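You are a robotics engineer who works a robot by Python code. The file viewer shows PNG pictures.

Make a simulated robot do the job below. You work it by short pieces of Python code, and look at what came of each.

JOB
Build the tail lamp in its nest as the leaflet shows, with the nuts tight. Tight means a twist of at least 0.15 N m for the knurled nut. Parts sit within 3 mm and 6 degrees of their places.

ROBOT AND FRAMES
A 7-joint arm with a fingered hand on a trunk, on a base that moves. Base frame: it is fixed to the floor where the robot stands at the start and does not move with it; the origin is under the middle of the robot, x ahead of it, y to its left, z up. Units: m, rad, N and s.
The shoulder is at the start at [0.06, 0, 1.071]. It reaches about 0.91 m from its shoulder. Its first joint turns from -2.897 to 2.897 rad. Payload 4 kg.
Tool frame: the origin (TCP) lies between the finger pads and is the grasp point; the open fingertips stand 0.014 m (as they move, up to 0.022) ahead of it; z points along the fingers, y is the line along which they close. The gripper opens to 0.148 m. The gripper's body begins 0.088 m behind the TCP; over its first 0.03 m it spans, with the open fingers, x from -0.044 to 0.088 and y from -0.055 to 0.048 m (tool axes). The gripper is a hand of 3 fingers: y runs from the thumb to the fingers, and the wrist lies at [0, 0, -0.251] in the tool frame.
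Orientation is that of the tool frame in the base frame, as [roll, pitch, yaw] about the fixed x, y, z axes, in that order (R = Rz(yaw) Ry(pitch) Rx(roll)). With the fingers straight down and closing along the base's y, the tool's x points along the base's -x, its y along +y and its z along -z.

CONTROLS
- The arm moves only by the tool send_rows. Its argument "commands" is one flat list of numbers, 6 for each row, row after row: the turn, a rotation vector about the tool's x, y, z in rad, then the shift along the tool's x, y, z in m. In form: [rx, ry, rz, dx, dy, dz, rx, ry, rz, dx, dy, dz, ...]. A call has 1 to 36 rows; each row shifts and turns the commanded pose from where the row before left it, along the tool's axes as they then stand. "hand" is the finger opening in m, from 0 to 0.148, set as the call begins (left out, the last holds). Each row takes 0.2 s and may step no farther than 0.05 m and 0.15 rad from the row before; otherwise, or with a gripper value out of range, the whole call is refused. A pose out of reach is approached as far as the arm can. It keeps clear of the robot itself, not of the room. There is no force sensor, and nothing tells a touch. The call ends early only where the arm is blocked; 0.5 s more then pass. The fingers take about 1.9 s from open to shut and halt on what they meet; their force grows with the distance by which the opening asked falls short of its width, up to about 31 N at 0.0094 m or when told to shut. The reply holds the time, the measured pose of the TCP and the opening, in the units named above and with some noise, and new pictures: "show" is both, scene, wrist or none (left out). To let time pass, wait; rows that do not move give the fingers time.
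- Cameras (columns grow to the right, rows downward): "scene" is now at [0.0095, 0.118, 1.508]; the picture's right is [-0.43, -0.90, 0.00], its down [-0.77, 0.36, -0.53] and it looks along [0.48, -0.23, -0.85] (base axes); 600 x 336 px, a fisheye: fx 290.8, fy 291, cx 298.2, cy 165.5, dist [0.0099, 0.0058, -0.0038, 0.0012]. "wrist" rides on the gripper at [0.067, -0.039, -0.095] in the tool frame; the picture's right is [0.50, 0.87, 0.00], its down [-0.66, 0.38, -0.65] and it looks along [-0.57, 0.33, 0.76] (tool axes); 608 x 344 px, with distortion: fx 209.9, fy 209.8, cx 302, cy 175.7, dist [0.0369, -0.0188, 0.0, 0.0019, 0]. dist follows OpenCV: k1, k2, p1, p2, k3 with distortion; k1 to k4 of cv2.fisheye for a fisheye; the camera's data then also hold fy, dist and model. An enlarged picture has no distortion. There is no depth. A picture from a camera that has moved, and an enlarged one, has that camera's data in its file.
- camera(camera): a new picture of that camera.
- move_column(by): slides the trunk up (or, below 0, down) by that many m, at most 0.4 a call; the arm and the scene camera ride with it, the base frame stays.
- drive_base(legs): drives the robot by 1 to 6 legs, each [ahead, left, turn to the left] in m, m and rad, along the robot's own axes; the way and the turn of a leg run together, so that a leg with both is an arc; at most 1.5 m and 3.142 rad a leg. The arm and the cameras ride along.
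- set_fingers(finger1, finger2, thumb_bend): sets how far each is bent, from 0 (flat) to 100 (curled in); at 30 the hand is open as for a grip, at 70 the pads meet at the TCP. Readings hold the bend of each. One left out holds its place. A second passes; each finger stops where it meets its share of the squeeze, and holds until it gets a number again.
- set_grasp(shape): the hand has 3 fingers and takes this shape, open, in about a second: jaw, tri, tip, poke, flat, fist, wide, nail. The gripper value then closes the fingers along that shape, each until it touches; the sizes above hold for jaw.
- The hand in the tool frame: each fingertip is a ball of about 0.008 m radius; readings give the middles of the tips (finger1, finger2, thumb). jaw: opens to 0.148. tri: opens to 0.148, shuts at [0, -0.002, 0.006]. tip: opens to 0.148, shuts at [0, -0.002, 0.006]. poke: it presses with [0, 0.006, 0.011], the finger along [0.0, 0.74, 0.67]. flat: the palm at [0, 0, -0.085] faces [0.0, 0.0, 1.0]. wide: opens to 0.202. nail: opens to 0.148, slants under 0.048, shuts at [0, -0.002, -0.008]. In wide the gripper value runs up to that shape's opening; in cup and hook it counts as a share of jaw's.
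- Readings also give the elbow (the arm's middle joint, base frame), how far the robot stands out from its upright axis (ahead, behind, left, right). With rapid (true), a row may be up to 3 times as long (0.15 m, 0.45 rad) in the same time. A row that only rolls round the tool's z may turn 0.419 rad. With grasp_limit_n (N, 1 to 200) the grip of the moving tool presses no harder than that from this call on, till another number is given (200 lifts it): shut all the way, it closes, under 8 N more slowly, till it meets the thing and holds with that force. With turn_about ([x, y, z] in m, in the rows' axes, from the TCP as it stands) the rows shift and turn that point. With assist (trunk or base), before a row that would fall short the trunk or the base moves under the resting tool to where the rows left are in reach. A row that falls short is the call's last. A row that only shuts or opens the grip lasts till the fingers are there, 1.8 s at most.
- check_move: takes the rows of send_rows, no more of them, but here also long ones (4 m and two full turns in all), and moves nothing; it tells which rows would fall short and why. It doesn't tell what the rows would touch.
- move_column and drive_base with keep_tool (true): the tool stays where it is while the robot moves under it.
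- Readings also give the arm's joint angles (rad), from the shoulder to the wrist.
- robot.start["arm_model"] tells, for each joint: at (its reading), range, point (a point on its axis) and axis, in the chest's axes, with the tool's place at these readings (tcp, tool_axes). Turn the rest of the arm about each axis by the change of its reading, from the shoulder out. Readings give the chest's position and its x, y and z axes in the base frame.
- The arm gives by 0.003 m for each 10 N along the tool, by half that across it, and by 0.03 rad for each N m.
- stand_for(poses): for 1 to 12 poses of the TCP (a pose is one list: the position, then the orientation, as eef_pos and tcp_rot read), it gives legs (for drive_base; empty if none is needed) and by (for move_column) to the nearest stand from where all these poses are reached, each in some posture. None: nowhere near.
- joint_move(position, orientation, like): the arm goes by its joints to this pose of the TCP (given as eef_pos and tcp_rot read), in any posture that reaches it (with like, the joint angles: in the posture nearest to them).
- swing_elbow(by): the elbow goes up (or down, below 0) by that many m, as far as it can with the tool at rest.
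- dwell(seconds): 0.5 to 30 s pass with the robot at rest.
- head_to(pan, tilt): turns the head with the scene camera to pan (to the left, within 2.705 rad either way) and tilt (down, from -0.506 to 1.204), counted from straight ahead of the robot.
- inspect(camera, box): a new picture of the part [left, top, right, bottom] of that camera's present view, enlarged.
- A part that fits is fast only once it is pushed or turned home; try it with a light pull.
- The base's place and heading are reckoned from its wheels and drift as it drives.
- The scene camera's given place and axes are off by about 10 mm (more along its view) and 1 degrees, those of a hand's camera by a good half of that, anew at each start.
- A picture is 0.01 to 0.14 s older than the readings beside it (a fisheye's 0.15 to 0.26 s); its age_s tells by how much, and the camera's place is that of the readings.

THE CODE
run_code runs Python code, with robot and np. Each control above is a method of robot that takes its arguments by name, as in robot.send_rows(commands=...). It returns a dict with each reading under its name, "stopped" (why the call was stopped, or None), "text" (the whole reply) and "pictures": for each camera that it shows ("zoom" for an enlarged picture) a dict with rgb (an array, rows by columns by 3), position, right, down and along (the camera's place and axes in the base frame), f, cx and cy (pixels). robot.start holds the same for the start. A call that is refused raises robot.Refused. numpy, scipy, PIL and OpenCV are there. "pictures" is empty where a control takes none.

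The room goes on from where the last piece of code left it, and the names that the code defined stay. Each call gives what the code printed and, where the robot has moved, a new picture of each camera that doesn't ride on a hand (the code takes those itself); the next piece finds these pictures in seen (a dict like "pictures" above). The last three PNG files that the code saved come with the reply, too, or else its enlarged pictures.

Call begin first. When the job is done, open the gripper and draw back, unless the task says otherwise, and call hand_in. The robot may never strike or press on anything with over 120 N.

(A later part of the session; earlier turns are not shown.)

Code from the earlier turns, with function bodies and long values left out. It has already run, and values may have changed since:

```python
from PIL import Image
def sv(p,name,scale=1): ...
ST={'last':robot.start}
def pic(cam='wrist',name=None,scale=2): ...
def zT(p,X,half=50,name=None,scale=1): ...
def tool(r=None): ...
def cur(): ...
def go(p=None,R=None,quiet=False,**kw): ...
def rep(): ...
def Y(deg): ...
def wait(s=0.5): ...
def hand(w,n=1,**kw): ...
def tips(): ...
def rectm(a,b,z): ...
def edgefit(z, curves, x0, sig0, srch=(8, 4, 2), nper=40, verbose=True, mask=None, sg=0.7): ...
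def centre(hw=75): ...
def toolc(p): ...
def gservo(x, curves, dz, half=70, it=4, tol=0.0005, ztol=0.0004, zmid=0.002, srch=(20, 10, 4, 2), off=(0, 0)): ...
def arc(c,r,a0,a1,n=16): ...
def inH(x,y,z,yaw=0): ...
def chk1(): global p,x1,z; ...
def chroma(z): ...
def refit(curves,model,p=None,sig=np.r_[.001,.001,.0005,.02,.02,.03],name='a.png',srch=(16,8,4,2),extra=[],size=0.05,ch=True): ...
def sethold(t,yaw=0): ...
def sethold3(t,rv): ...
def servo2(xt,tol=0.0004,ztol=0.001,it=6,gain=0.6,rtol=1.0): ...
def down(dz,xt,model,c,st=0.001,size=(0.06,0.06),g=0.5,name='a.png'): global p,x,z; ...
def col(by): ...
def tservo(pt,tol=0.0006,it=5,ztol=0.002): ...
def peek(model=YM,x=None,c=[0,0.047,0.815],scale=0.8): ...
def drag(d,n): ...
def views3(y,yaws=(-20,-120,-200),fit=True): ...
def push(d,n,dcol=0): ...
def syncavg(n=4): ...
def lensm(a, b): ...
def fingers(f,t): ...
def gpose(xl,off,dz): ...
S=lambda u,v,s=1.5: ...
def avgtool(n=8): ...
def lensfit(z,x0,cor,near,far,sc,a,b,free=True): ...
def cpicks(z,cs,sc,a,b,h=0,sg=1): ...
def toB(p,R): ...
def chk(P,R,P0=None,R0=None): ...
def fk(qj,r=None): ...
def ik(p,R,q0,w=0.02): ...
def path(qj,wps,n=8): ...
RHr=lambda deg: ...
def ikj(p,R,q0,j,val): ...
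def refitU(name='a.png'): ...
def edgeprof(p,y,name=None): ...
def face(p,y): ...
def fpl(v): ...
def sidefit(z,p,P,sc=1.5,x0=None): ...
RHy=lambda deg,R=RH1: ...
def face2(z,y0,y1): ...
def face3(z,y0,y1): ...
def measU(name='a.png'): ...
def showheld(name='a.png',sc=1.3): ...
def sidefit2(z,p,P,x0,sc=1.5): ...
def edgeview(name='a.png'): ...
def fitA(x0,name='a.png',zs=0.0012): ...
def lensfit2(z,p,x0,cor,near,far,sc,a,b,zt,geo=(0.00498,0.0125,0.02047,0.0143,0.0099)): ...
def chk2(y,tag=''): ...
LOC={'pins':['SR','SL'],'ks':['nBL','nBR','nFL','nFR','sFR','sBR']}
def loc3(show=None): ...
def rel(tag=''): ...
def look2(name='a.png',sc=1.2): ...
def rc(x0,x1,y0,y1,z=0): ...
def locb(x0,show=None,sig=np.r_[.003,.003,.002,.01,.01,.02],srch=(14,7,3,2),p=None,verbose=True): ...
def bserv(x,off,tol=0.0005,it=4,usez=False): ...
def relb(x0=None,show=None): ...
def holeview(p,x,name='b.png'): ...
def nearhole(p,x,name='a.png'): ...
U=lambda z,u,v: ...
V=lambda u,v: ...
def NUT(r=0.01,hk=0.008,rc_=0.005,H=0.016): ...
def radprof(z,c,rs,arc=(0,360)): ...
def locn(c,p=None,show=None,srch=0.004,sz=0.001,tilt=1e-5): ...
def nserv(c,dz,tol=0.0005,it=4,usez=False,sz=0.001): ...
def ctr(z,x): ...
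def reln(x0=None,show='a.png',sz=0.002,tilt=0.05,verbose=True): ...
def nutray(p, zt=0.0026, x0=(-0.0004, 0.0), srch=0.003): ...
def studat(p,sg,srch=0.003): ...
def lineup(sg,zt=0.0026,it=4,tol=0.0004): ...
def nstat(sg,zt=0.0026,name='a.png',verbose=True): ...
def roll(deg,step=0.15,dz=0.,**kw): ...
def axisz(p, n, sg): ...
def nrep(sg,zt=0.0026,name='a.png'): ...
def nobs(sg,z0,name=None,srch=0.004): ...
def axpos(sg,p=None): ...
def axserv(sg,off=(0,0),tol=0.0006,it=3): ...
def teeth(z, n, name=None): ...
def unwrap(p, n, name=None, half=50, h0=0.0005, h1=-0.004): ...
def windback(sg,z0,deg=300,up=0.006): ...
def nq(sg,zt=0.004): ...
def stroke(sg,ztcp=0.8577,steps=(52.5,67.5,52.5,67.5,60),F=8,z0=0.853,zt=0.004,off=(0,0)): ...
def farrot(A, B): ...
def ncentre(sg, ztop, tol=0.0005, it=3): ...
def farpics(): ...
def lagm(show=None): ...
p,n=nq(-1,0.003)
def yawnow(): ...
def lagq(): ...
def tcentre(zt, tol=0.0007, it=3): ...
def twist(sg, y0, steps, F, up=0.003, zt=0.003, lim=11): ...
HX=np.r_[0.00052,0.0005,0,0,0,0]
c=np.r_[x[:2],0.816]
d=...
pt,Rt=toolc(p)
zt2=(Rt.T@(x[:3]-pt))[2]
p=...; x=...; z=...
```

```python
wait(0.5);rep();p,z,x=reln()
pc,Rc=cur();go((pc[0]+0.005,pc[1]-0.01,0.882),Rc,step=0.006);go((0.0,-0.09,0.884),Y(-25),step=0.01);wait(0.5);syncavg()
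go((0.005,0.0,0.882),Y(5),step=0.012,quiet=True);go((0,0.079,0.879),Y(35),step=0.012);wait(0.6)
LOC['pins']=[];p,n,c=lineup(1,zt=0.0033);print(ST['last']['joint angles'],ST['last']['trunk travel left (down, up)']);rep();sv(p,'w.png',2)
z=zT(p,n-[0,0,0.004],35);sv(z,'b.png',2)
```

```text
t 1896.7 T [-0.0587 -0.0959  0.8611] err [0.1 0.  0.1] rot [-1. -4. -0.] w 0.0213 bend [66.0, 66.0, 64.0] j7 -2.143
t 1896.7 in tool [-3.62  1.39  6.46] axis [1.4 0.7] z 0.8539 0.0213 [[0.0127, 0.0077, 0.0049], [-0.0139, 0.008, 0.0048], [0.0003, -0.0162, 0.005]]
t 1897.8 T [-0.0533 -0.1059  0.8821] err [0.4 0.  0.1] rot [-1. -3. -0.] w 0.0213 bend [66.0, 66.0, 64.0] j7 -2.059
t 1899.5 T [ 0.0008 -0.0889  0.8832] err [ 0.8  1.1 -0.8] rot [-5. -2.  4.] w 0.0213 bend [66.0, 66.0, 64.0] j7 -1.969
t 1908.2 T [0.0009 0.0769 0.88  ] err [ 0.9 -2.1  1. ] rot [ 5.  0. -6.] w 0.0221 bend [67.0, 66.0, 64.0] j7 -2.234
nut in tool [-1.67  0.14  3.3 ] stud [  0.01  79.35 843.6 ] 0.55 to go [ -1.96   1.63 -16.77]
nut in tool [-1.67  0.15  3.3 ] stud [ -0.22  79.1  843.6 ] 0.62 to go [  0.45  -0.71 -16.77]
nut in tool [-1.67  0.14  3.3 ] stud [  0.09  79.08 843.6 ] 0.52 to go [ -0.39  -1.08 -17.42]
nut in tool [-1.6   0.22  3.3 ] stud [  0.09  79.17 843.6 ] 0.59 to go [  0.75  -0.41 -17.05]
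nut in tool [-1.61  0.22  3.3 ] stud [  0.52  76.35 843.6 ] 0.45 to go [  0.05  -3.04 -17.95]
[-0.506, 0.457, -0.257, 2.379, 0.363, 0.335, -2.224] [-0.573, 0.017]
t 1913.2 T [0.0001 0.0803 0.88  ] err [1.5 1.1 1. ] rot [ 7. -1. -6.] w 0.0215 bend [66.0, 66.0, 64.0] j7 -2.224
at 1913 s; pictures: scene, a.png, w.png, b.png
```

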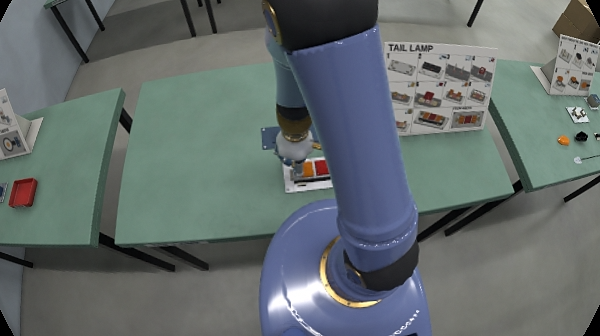

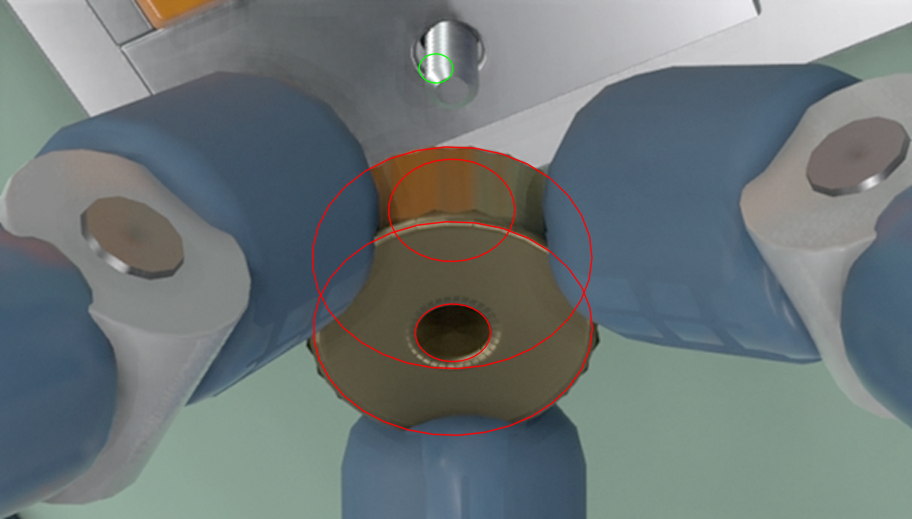

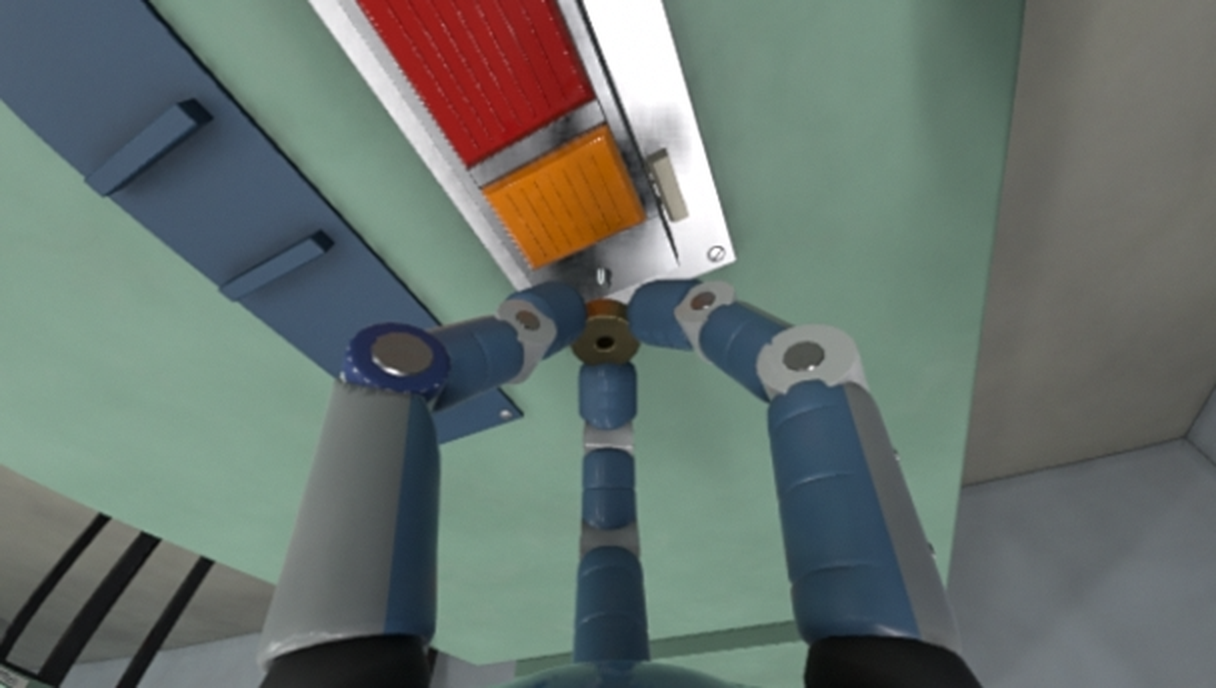

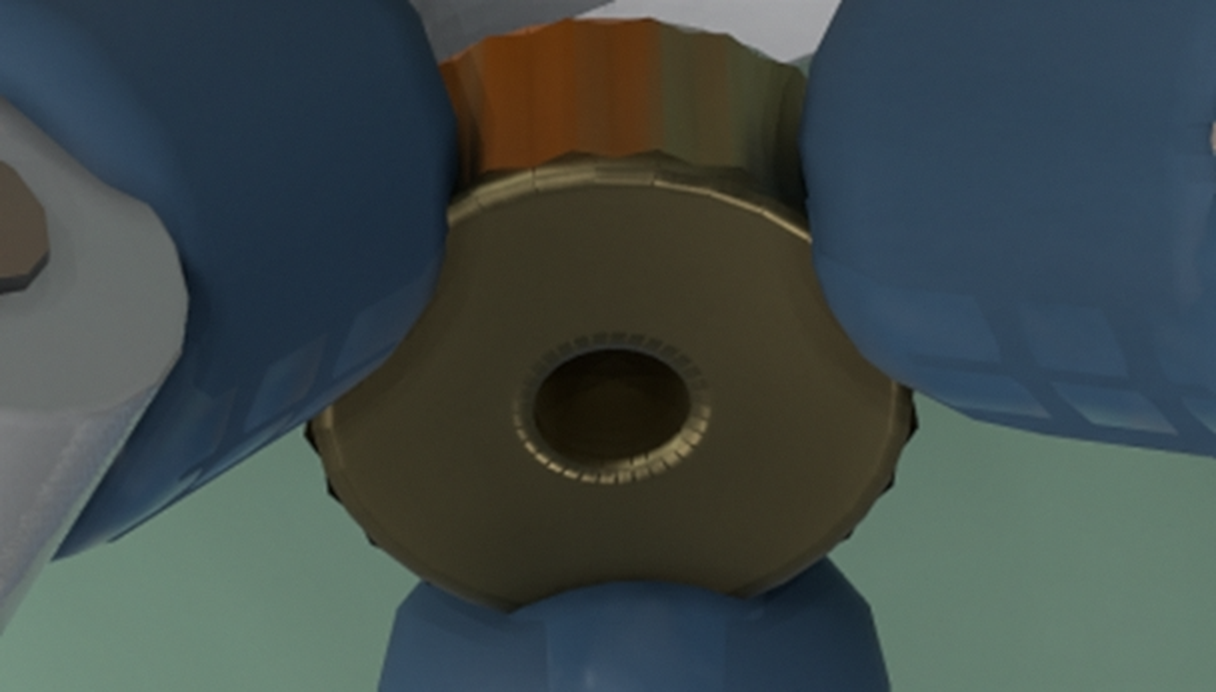

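```python
HX0=HX.copy();HX=np.r_[0.0002,0.0004,0,0,0,0]
_st=studat
studat=lambda p,sg,srch=0.001:_st(p,sg,srch)
p,n,c=lineup(1,zt=0.0033,it=3,tol=0.0005)
p,n=nstat(1,0.0033,name=None)
col(-0.012);p,n=nstat(1,0.0033,name='b.png')
```

```text
nut in tool [-1.6   0.21  3.3 ] stud [  0.24  79.17 843.6 ] 0.47 to go [ -0.23  -0.22 -17.95]
t 1913.2 nut in tool [-1.61  0.22  3.3 ] nut-stud [0.27 0.06] top z 877.6 read z 880.0 0.0215 [[0.0127, 0.0077, 0.0049], [-0.0139, 0.008, 0.0048], [-0.0004, -0.0163, 0.0035]]
t 1914.5 nut in tool [-1.61  0.21  3.3 ] nut-stud [0.36 0.51] top z 865.0 read z 867.1 0.0215 [[0.0127, 0.0077, 0.0049], [-0.0139, 0.008, 0.0048], [-0.0004, -0.0163, 0.0035]]
at 1914 s; pictures: scene, a.png, b.png
```

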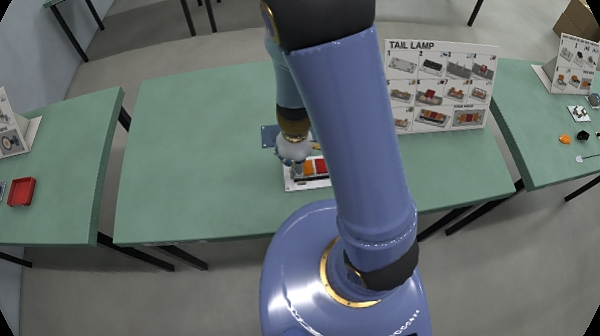

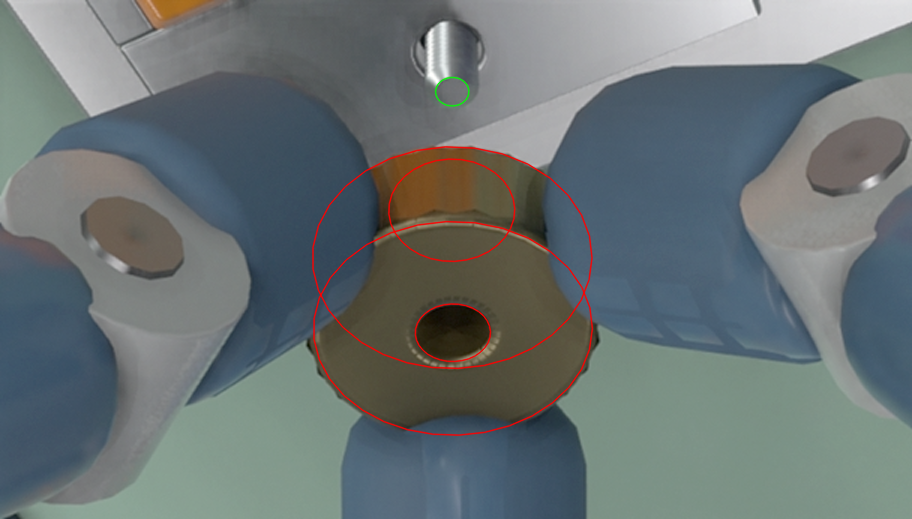

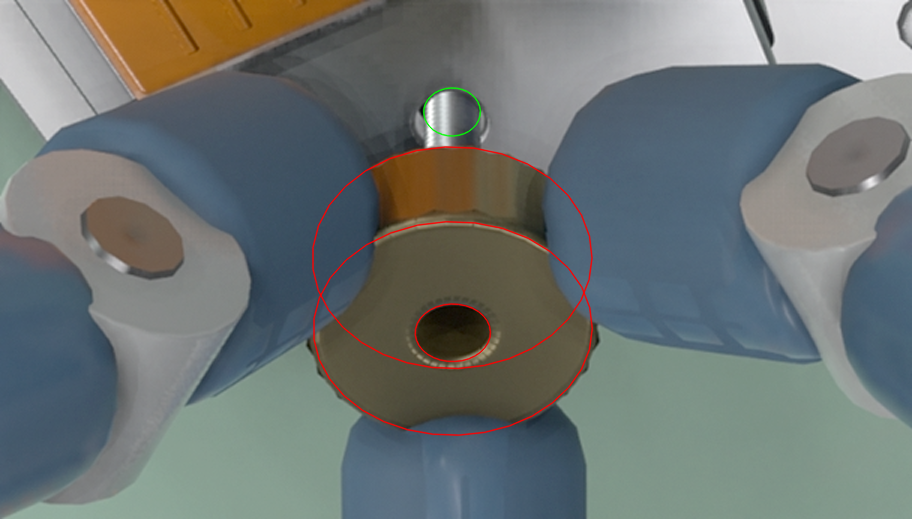

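```python
col(-0.004);p,n=nstat(1,0.0033,name=None)
pt,Rt=toolc(p);n0=Rt.T@(n-pt)
for i in range(5):
    col(-0.0013);p,n=nstat(1,0.0033,name='a.png' if i%2 else 'b.png');pt,Rt=toolc(p);sh=(Rt.T@(n-pt)-n0)@[-0.866,0.5,0]
    if sh>0.0006 or pt[2]<0.8578: break
```

```text
t 1915.7 nut in tool [-1.45  0.02  3.3 ] nut-stud [0.58 0.4 ] top z 861.1 read z 863.2 0.0214 [[0.0127, 0.0077, 0.0049], [-0.0139, 0.008, 0.0048], [-0.0002, -0.0165, 0.0056]]
t 1916.7 nut in tool [-1.45  0.02  3.3 ] nut-stud [0.82 0.64] top z 860.2 read z 863.3 0.0214 [[0.0127, 0.0077, 0.0049], [-0.0139, 0.008, 0.0048], [-0.0002, -0.0165, 0.0056]]
t 1917.8 nut in tool [-1.4  -0.01  3.3 ] nut-stud [0.5  1.12] top z 857.8 read z 861.7 0.0214 [[0.0127, 0.0077, 0.0049], [-0.0139, 0.008, 0.0048], [-0.0002, -0.0165, 0.0056]]
t 1918.9 nut in tool [-1.44  0.01  3.3 ] nut-stud [0.76 1.04] top z 856.7 read z 859.3 0.0214 [[0.0127, 0.0077, 0.0049], [-0.0139, 0.008, 0.0048], [-0.0002, -0.0165, 0.0056]]
no marks
t 1919.9 nut in tool [-1.28 -0.1   3.3 ] nut-stud [-0.3   0.11] top z 855.6 read z 858.5 0.0214 [[0.0137, 0.0082, 0.0047], [-0.0139, 0.008, 0.0048], [-0.0002, -0.0165, 0.0056]]
no marks
t 1921.1 nut in tool [-1.15 -0.29  3.3 ] nut-stud [0.06 0.42] top z 854.5 read z 857.6 0.0212 [[0.0137, 0.0082, 0.0047], [-0.0139, 0.008, 0.0048], [-0.0002, -0.0165, 0.0056]]
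at 1921 s; pictures: scene, a.png, b.png
```

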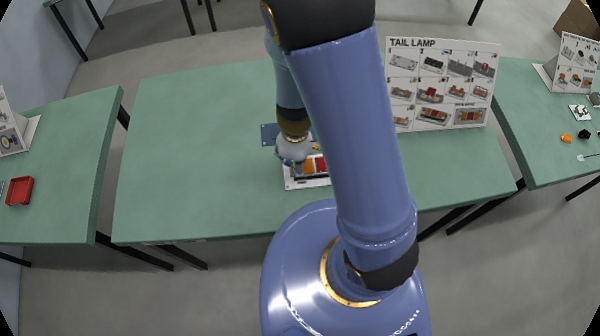

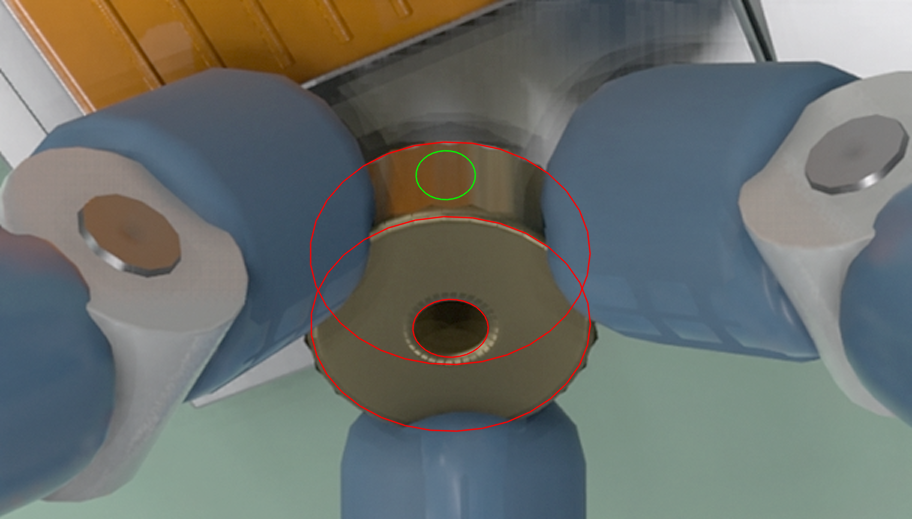

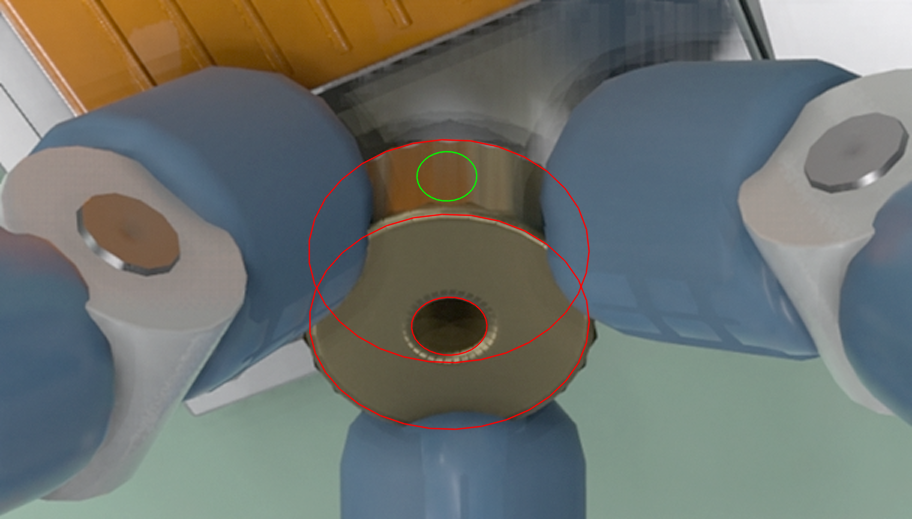

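```python
col(-0.0006);p,n=nq(1,0.0033);ims=[unwrap(p,n)]
for d in (37.5,52.5,67.5,52.5,90):
    roll(d);p,n=nq(1,0.0033);ims.append(unwrap(p,n))
p,n,zz=nrep(1,0.0033,'c.png')
Image.fromarray(np.vstack(ims)).save('a.png')
X=windback(1,0.854)
```

```text
yaw 35 nut in tool [-1.3 -0.2  3.3] z 857.4 0.0212 [[13.7, 8.2, 4.7], [-13.9, 8.0, 4.8], [-0.2, -16.5, 5.6]]
  yaw -2 nut in tool [-1.4 -0.1  3.3] z 857.4 0.0217 [[14.0, 6.7, 5.5], [-13.9, 8.0, 4.8], [-0.2, -16.5, 5.6]]
  yaw -55 nut in tool [-1.9  0.1  3.3] z 856.2 0.0218 [[13.0, 7.3, 5.2], [-14.4, 7.1, 4.7], [0.0, -16.4, 4.8]]
  yaw -122 nut in tool [-1.9  0.8  3.3] z 856.3 0.0225 [[13.0, 7.3, 5.2], [-13.5, 8.8, 5.3], [0.6, -17.0, 4.0]]
  yaw -175 nut in tool [-1.7  1.1  3.3] z 856.0 0.0227 [[12.6, 8.9, 6.0], [-13.5, 8.8, 5.3], [0.6, -17.0, 4.0]]
  yaw 95 nut in tool [-0.2  0.1  3.3] z 856.7 0.0224 [[13.6, 7.6, 5.3], [-12.7, 8.1, 4.1], [0.7, -17.2, 5.1]]
t 1934.9 nut in tool [-0.18  0.12  3.3 ] nut-stud [ 0.58 -0.03] top z 853.3 read z 856.7 0.0224 [[0.0136, 0.0076, 0.0053], [-0.0127, 0.0081, 0.0041], [0.0007, -0.0172, 0.0051]]
    on axis: top z 852.89 side -0.45 | TCP-stud [  0.7   -0.19 856.64] yaw 95 j7 2.21
obs top z 853.14 side -0.14 score 0.71 TCP-stud [  1.     0.74 857.65] yaw 95 j7 2.208
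obs top z 854.05 side 0.43 score 0.87 TCP-stud [  0.02   2.1  861.73] yaw -145 j7 0.243
obs top z 854.17 side -0.01 score 0.87 TCP-stud [ -0.69   2.18 862.84] yaw -45 j7 -1.21
no marks
obs top z 854.38 side -1.36 score 0.78 TCP-stud [  1.7   -0.27 862.34] yaw 35 j7 -2.25
NUT TOP [  0.84  78.98 853.9 ] [0.21 0.28 0.38 0.72]
at 1946 s; pictures: scene, c.png, a.png, b.png
```

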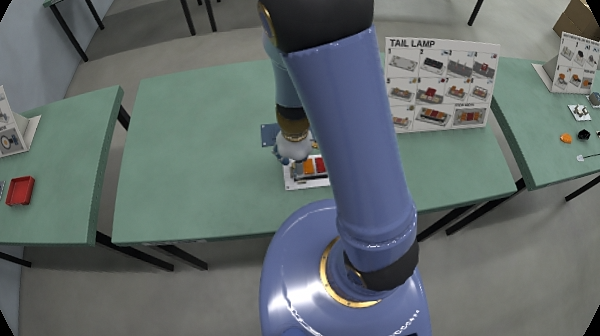

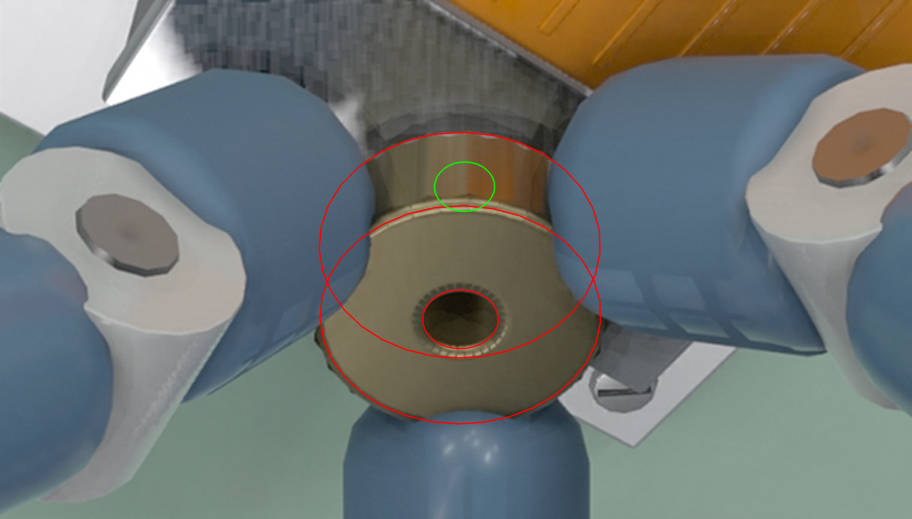

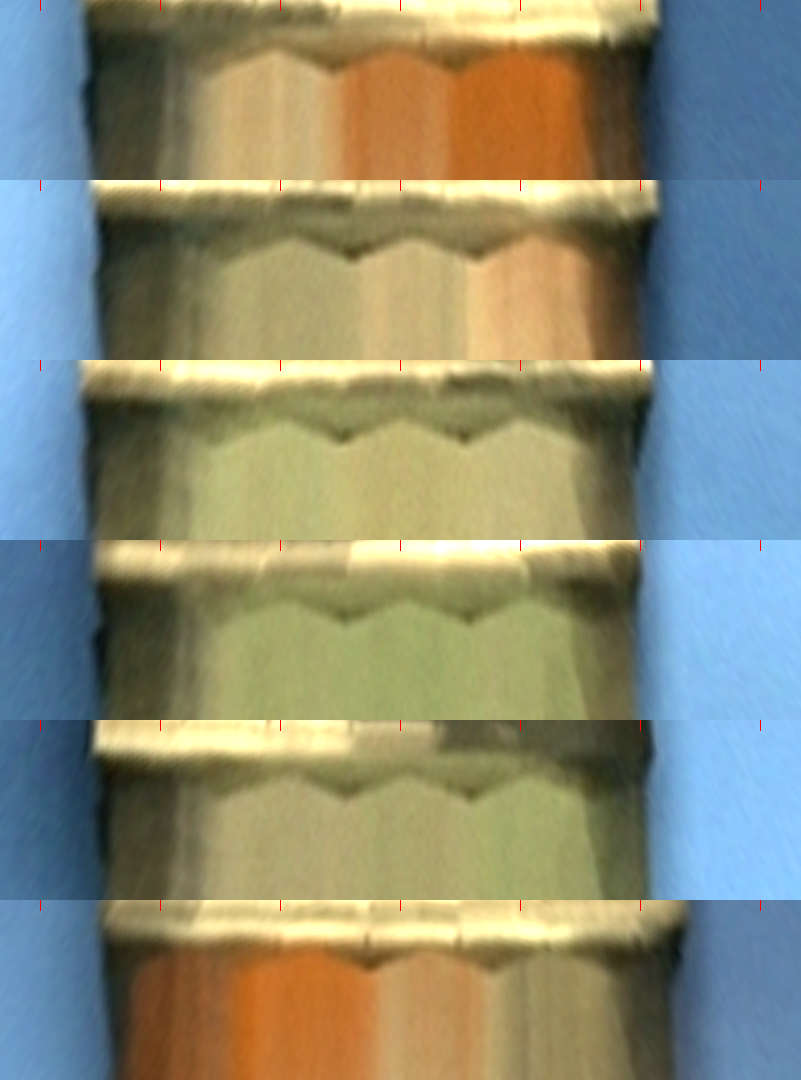

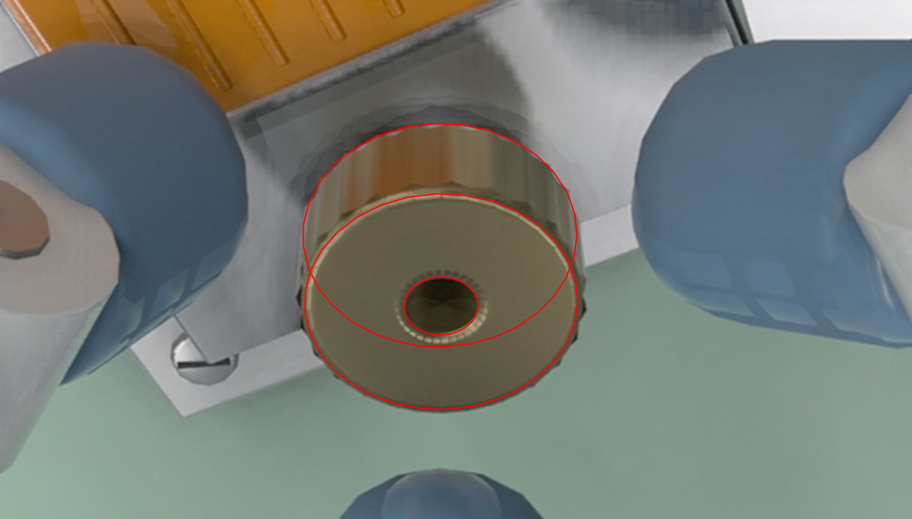

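```python
def stroke2(sg,ztop,ztcp,steps=(52.5,67.5,52.5,67.5,60),F=8):
    tcentre(tool()[0][2]-ztop,it=2);zz=0.5*(tool()[0][2]+toolc(pic())[0][2]);col(ztcp-zz);zt=ztcp-ztop
    for w in (0.025,0.018): hand(w,n=3,grasp_limit_n=F);wait(0.5)
    p,n=nq(sg,zt);ims=[unwrap(p,n)]
    for d in steps:
        roll(d);p,n=nq(sg,zt);ims.append(unwrap(p,n))
    X=windback(sg,ztop-0.0006,deg=sum(steps));return np.vstack(ims),X
i1,X=stroke2(1,0.8539,0.8574);i2,X=stroke2(1,0.8533,0.8570)
Image.fromarray(np.hstack([i1,i2])).save('a.png')
```

```text
off [-1.07 -1.97  0.  ] z 862.3
  off [-0.09 -0.24  0.  ] z 862.5
  yaw 35 nut in tool [-1.5  1.5  3.5] z 856.7 0.0225 [[14.2, 7.5, 5.0], [-15.6, 8.2, 3.8], [0.2, -17.0, 4.3]]
  yaw -17 nut in tool [-1.7  1.7  3.5] z 855.8 0.023 [[14.2, 7.7, 4.2], [-14.3, 8.5, 4.0], [0.2, -17.0, 4.3]]
  yaw -85 nut in tool [-1.9  1.8  3.5] z 856.4 0.0219 [[13.5, 8.1, 5.9], [-14.9, 8.2, 5.2], [-0.2, -16.5, 4.6]]
  yaw -137 nut in tool [-1.3  1.7  3.5] z 856.9 0.0215 [[13.5, 8.1, 5.9], [-15.3, 7.6, 3.8], [-0.6, -16.0, 5.1]]
  yaw 155 nut in tool [-0.8  1.2  3.5] z 855.3 0.0218 [[15.1, 7.7, 4.3], [-14.7, 7.5, 5.5], [0.2, -16.9, 5.2]]
  yaw 95 nut in tool [-1.4  1.5  3.5] z 855.8 0.0225 [[13.5, 7.7, 5.1], [-13.8, 8.2, 4.6], [-0.7, -15.8, 4.8]]
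obs top z 851.80 side 0.61 score 0.70 TCP-stud [  0.86  -1.96 856.03] yaw 95 j7 2.182
obs top z 854.84 side 0.32 score 0.89 TCP-stud [ -0.59  -0.54 862.68] yaw -145 j7 0.216
obs top z 853.03 side -1.13 score 0.90 TCP-stud [ -2.18  -1.47 862.68] yaw -45 j7 -1.257
obs top z 851.75 side 0.02 score 0.83 TCP-stud [ -2.1   -2.61 862.64] yaw 35 j7 -2.26
NUT TOP [ -0.02  78.13 853.06] [0.3  0.22 0.05 0.29]
  off [ 0.99 -0.11  0.  ] z 863.1
  off [0.06 0.07 0.  ] z 861.8
  yaw 35 nut in tool [-1.2  0.5  3.7] z 856.5 0.0219 [[14.1, 8.1, 3.8], [-14.6, 8.3, 5.7], [-0.5, -16.1, 4.2]]
  yaw -17 nut in tool [-1.   0.8  3.7] z 856.9 0.0219 [[13.4, 8.1, 4.5], [-14.6, 9.3, 4.9], [-0.5, -16.1, 4.2]]
  yaw -85 nut in tool [-0.3  0.3  3.7] z 857.2 0.0219 [[14.5, 7.8, 4.5], [-13.8, 8.1, 4.9], [-0.5, -16.1, 4.2]]
  yaw -137 nut in tool [-0.7  0.1  3.7] z 856.0 0.0219 [[14.0, 8.5, 4.1], [-13.8, 8.1, 4.9], [0.8, -17.4, 4.5]]
  yaw 155 nut in tool [-0.3 -0.3  3.7] z 855.9 0.0221 [[14.5, 8.4, 4.5], [-13.8, 8.1, 4.9], [0.8, -17.4, 4.5]]
  yaw 95 nut in tool [-1.4 -0.2  3.7] z 857.1 0.0216 [[14.4, 8.2, 4.8], [-14.4, 7.6, 4.2], [0.8, -17.4, 4.5]]
obs top z 850.78 side -0.24 score 0.66 TCP-stud [  1.    -3.03 856.82] yaw 95 j7 2.175
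obs top z 853.80 side 0.79 score 0.89 TCP-stud [ -0.16   0.07 864.06] yaw -145 j7 0.216
obs top z 853.08 side -0.87 score 0.90 TCP-stud [ -1.6   -2.18 863.73] yaw -45 j7 -1.265
obs top z 851.55 side -0.57 score 0.82 TCP-stud [ -0.84  -3.65 863.03] yaw 35 j7 -2.306
NUT TOP [  0.66  78.28 852.38] [0.46 0.3  0.11 0.25]
at 2005 s; pictures: scene, b.png, a.png
```

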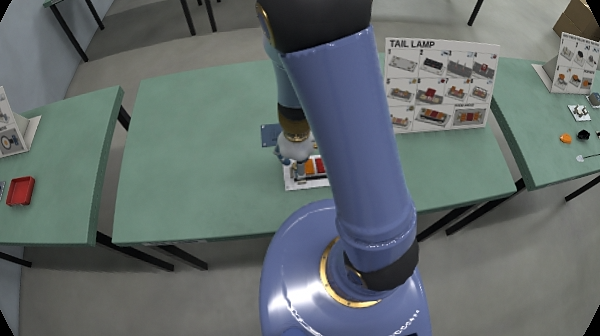

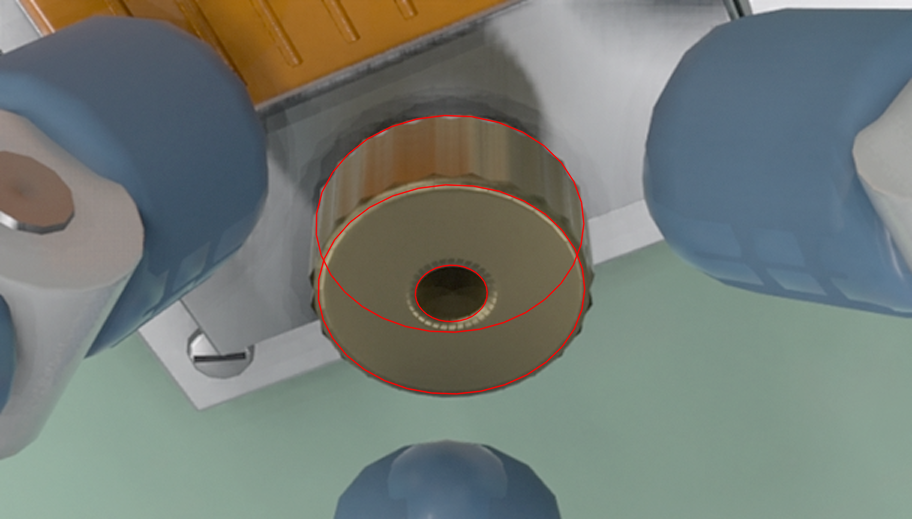

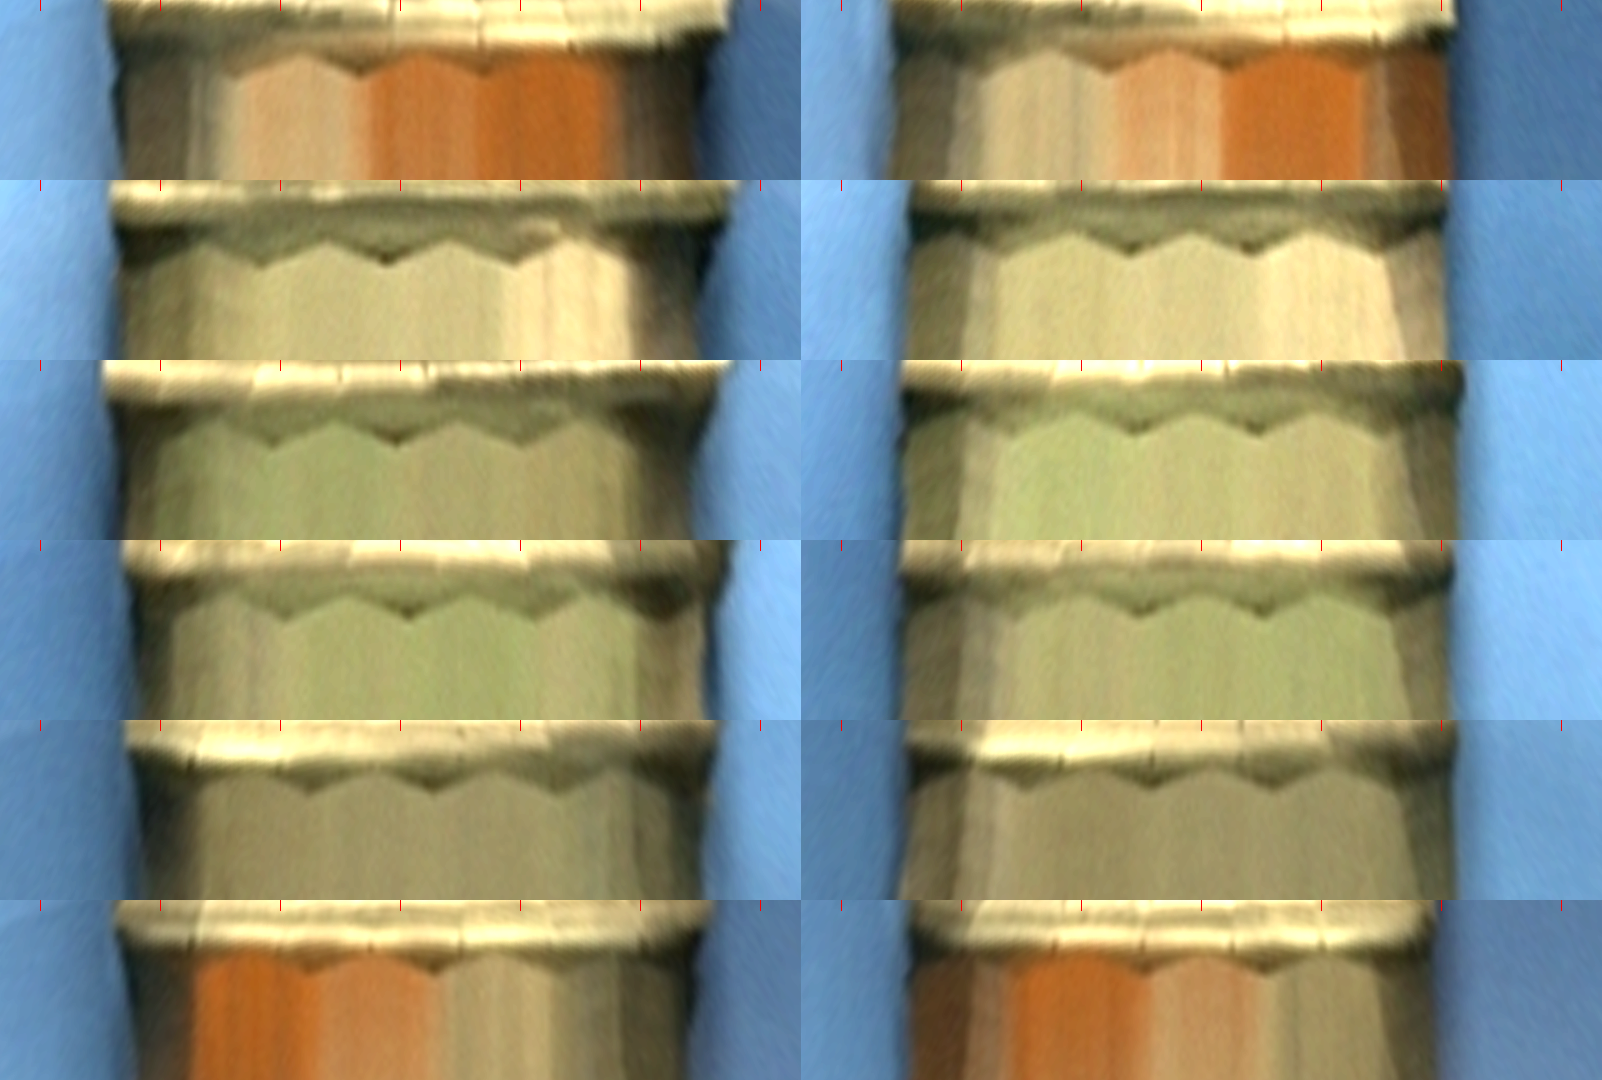

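```python
HX=np.r_[0.0004,-0.0004,0,0,0,0]
i1,X=stroke2(1,0.8525,0.8568)
Image.fromarray(i1).save('a.png')
```

```text
off [0.4  0.86 0.  ] z 863.7
  off [ 0.29 -0.03  0.  ] z 862.1
  yaw 35 nut in tool [-1.5  1.3  4.3] z 855.7 0.024 [[13.8, 9.0, 3.7], [-14.9, 7.7, 5.1], [0.5, -16.6, 4.1]]
  yaw -17 nut in tool [-1.6  1.7  4.3] z 855.9 0.0251 [[14.4, 8.2, 3.7], [-14.4, 8.8, 4.3], [0.5, -16.6, 4.1]]
  yaw -85 nut in tool [-1.3  1.1  4.3] z 856.6 0.0254 [[13.2, 8.4, 3.7], [-14.4, 7.6, 4.8], [0.5, -16.6, 4.1]]
  yaw -137 nut in tool [-1.1  0.9  4.3] z 856.2 0.0252 [[14.4, 8.6, 3.8], [-14.4, 7.6, 4.8], [0.5, -16.6, 4.1]]
  yaw 155 nut in tool [-0.8  0.7  4.3] z 855.3 0.0246 [[14.4, 8.6, 3.8], [-13.6, 7.8, 3.8], [0.5, -16.6, 4.1]]
  yaw 95 nut in tool [-1.7  0.8  4.3] z 855.4 0.0238 [[13.7, 8.0, 4.2], [-14.9, 8.9, 4.8], [0.2, -17.1, 2.9]]
obs top z 851.51 side 0.34 score 0.73 TCP-stud [  0.81  -2.09 856.08] yaw 95 j7 2.178
no marks
obs top z 851.29 side -0.03 score 0.88 TCP-stud [  0.29   0.53 861.3 ] yaw -145 j7 0.194
obs top z 851.26 side -0.46 score 0.90 TCP-stud [ -2.66  -0.73 861.48] yaw -45 j7 -1.306
obs top z 851.61 side 0.56 score 0.81 TCP-stud [ -2.    -1.97 862.5 ] yaw 35 j7 -2.33
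NUT TOP [  0.11  78.38 851.46] [0.08 0.33 0.34 0.4 ]
at 2033 s; pictures: scene, b.png, a.png
```

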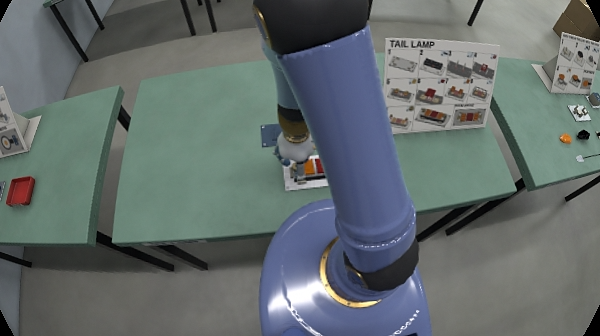

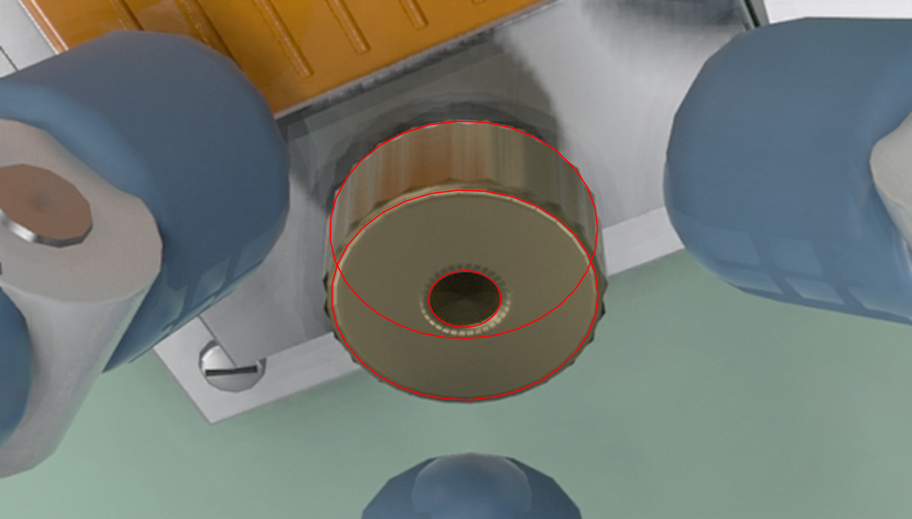

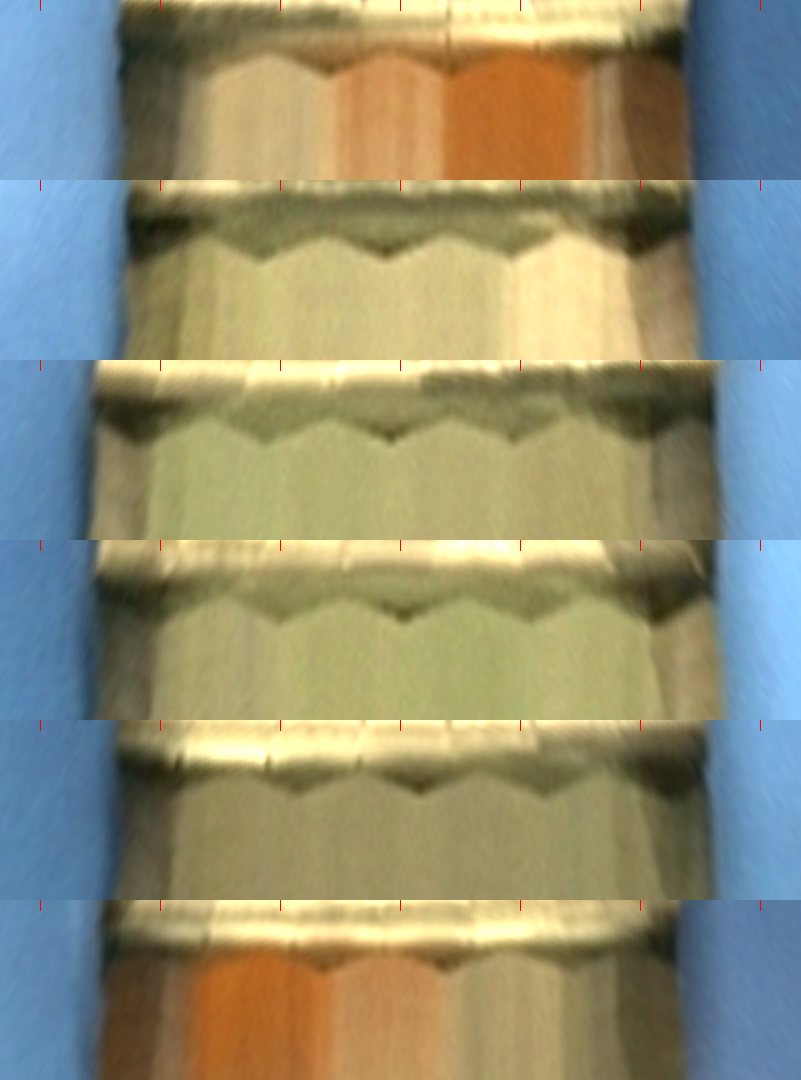

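```python
def phase(im):
    g=np.log(im.astype(np.float32).mean(2)+10);u=np.arange(220,580);best=None
    for v in range(50,95,3):
        s=(g[v:v+6,u].mean(0)-g[v+25:v+40,u].mean(0));s=s-np.polyval(np.polyfit(u,s,2),u);c=-(s*np.exp(2j*np.pi*u/120)).sum()
        if best is None or abs(c)>abs(best): best=c
    return np.angle(best)/(2*np.pi)*15%15
print([round(phase(i1[k*180:(k+1)*180]),1) for k in range(6)])
tcentre(tool()[0][2]-0.8516,it=2);zz=0.5*(tool()[0][2]+toolc(pic())[0][2]);col(0.8566-zz);zt=0.0046
for w in (0.025,0.018): hand(w,n=3,grasp_limit_n=8);wait(0.5)
p,n=nq(1,zt);ims=[unwrap(p,n)];ph=[phase(ims[-1])];bad=0;tot=0
for k in range(13):
    roll(22.5);tot+=22.5;p,n=nq(1,zt);ims.append(unwrap(p,n));ph.append(phase(ims[-1]));d=(ph[-1]-ph[-2]+4)%15-4;print('   slip %.1f'%d)
    bad=bad+1 if d>3.5 else 0
    if bad>=2: break
ims+=[ims[0]*0]*(len(ims)%2);h=len(ims)//2;Image.fromarray(np.hstack([np.vstack(ims[:h]),np.vstack(ims[h:])])).save('a.png');print(tot)
```

```text
[np.float64(10.9), np.float64(3.4), np.float64(3.8), np.float64(5.6), np.float64(7.3), np.float64(10.8)]
  off [0.83 0.41 0.  ] z 862.4
  off [-0.11  0.62  0.  ] z 862.6
  yaw 35 nut in tool [-0.9 -0.4  4.6] z 855.9 0.0245 [[13.4, 8.8, 4.0], [-13.0, 8.2, 4.5], [-0.3, -16.7, 4.5]]
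  yaw 12 nut in tool [-0.9 -0.   4.6] z 856.0 0.0244 [[12.7, 7.3, 4.0], [-13.9, 9.0, 4.2], [-0.3, -16.7, 4.5]]
   slip 2.1
  yaw -10 nut in tool [-0.5 -0.2  4.6] z 855.8 0.025 [[14.1, 8.5, 3.7], [-13.1, 9.0, 3.7], [-0.3, -16.7, 4.5]]
   slip 2.1
  yaw -32 nut in tool [-0.5  0.   4.6] z 855.8 0.0249 [[14.2, 7.0, 3.8], [-14.4, 8.9, 3.5], [-0.3, -16.7, 4.5]]
   slip -0.8
  yaw -55 nut in tool [ 0.  -0.3  4.6] z 856.7 0.0248 [[14.2, 7.0, 3.8], [-12.8, 8.2, 4.2], [-0.3, -16.7, 4.5]]
   slip 1.2
  yaw -77 nut in tool [-0.2 -0.8  4.6] z 856.5 0.0248 [[12.5, 7.6, 3.6], [-12.8, 8.2, 4.2], [-0.3, -16.7, 4.5]]
   slip 0.5
  yaw -100 nut in tool [-0.3 -0.8  4.6] z 856.7 0.0248 [[12.5, 7.6, 3.6], [-13.9, 8.0, 3.3], [-0.3, -16.7, 4.5]]
   slip 1.0
  yaw -123 nut in tool [-0.4 -1.3  4.6] z 857.3 0.0245 [[12.7, 7.1, 4.3], [-13.9, 8.0, 3.3], [-0.1, -18.3, 3.8]]
   slip 1.2
  yaw -145 nut in tool [-0.2 -1.3  4.6] z 857.6 0.0245 [[12.7, 7.1, 4.3], [-13.9, 8.0, 3.3], [-0.1, -18.3, 3.8]]
   slip 2.1
  yaw -168 nut in tool [-0.4 -1.   4.6] z 856.6 0.0246 [[12.7, 7.1, 4.3], [-13.9, 8.0, 3.3], [-0.1, -18.3, 3.8]]
   slip 2.9
  yaw 170 nut in tool [0.1 0.1 4.6] z 856.8 0.0252 [[13.5, 7.0, 4.2], [-13.3, 5.6, 3.1], [-0.1, -17.2, 4.3]]
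   slip 5.9
  yaw 148 nut in tool [-1.1  0.6  4.6] z 856.4 0.0242 [[13.9, 6.0, 4.0], [-13.7, 9.3, 4.7], [0.1, -16.0, 3.5]]
   slip 2.8
  yaw 125 nut in tool [-0.2 -0.7  4.6] z 855.6 0.0246 [[11.0, 10.7, 4.3], [-11.6, 9.2, 4.3], [-0.6, -17.1, 3.3]]
   slip -0.9
  yaw 102 nut in tool [ 0.9 -0.7  4.6] z 857.9 0.0246 [[14.3, 8.3, 3.9], [-14.9, 5.2, 3.8], [-0.6, -17.1, 3.3]]
   slip -2.5
292.5
at 2059 s; pictures: scene, a.png
```

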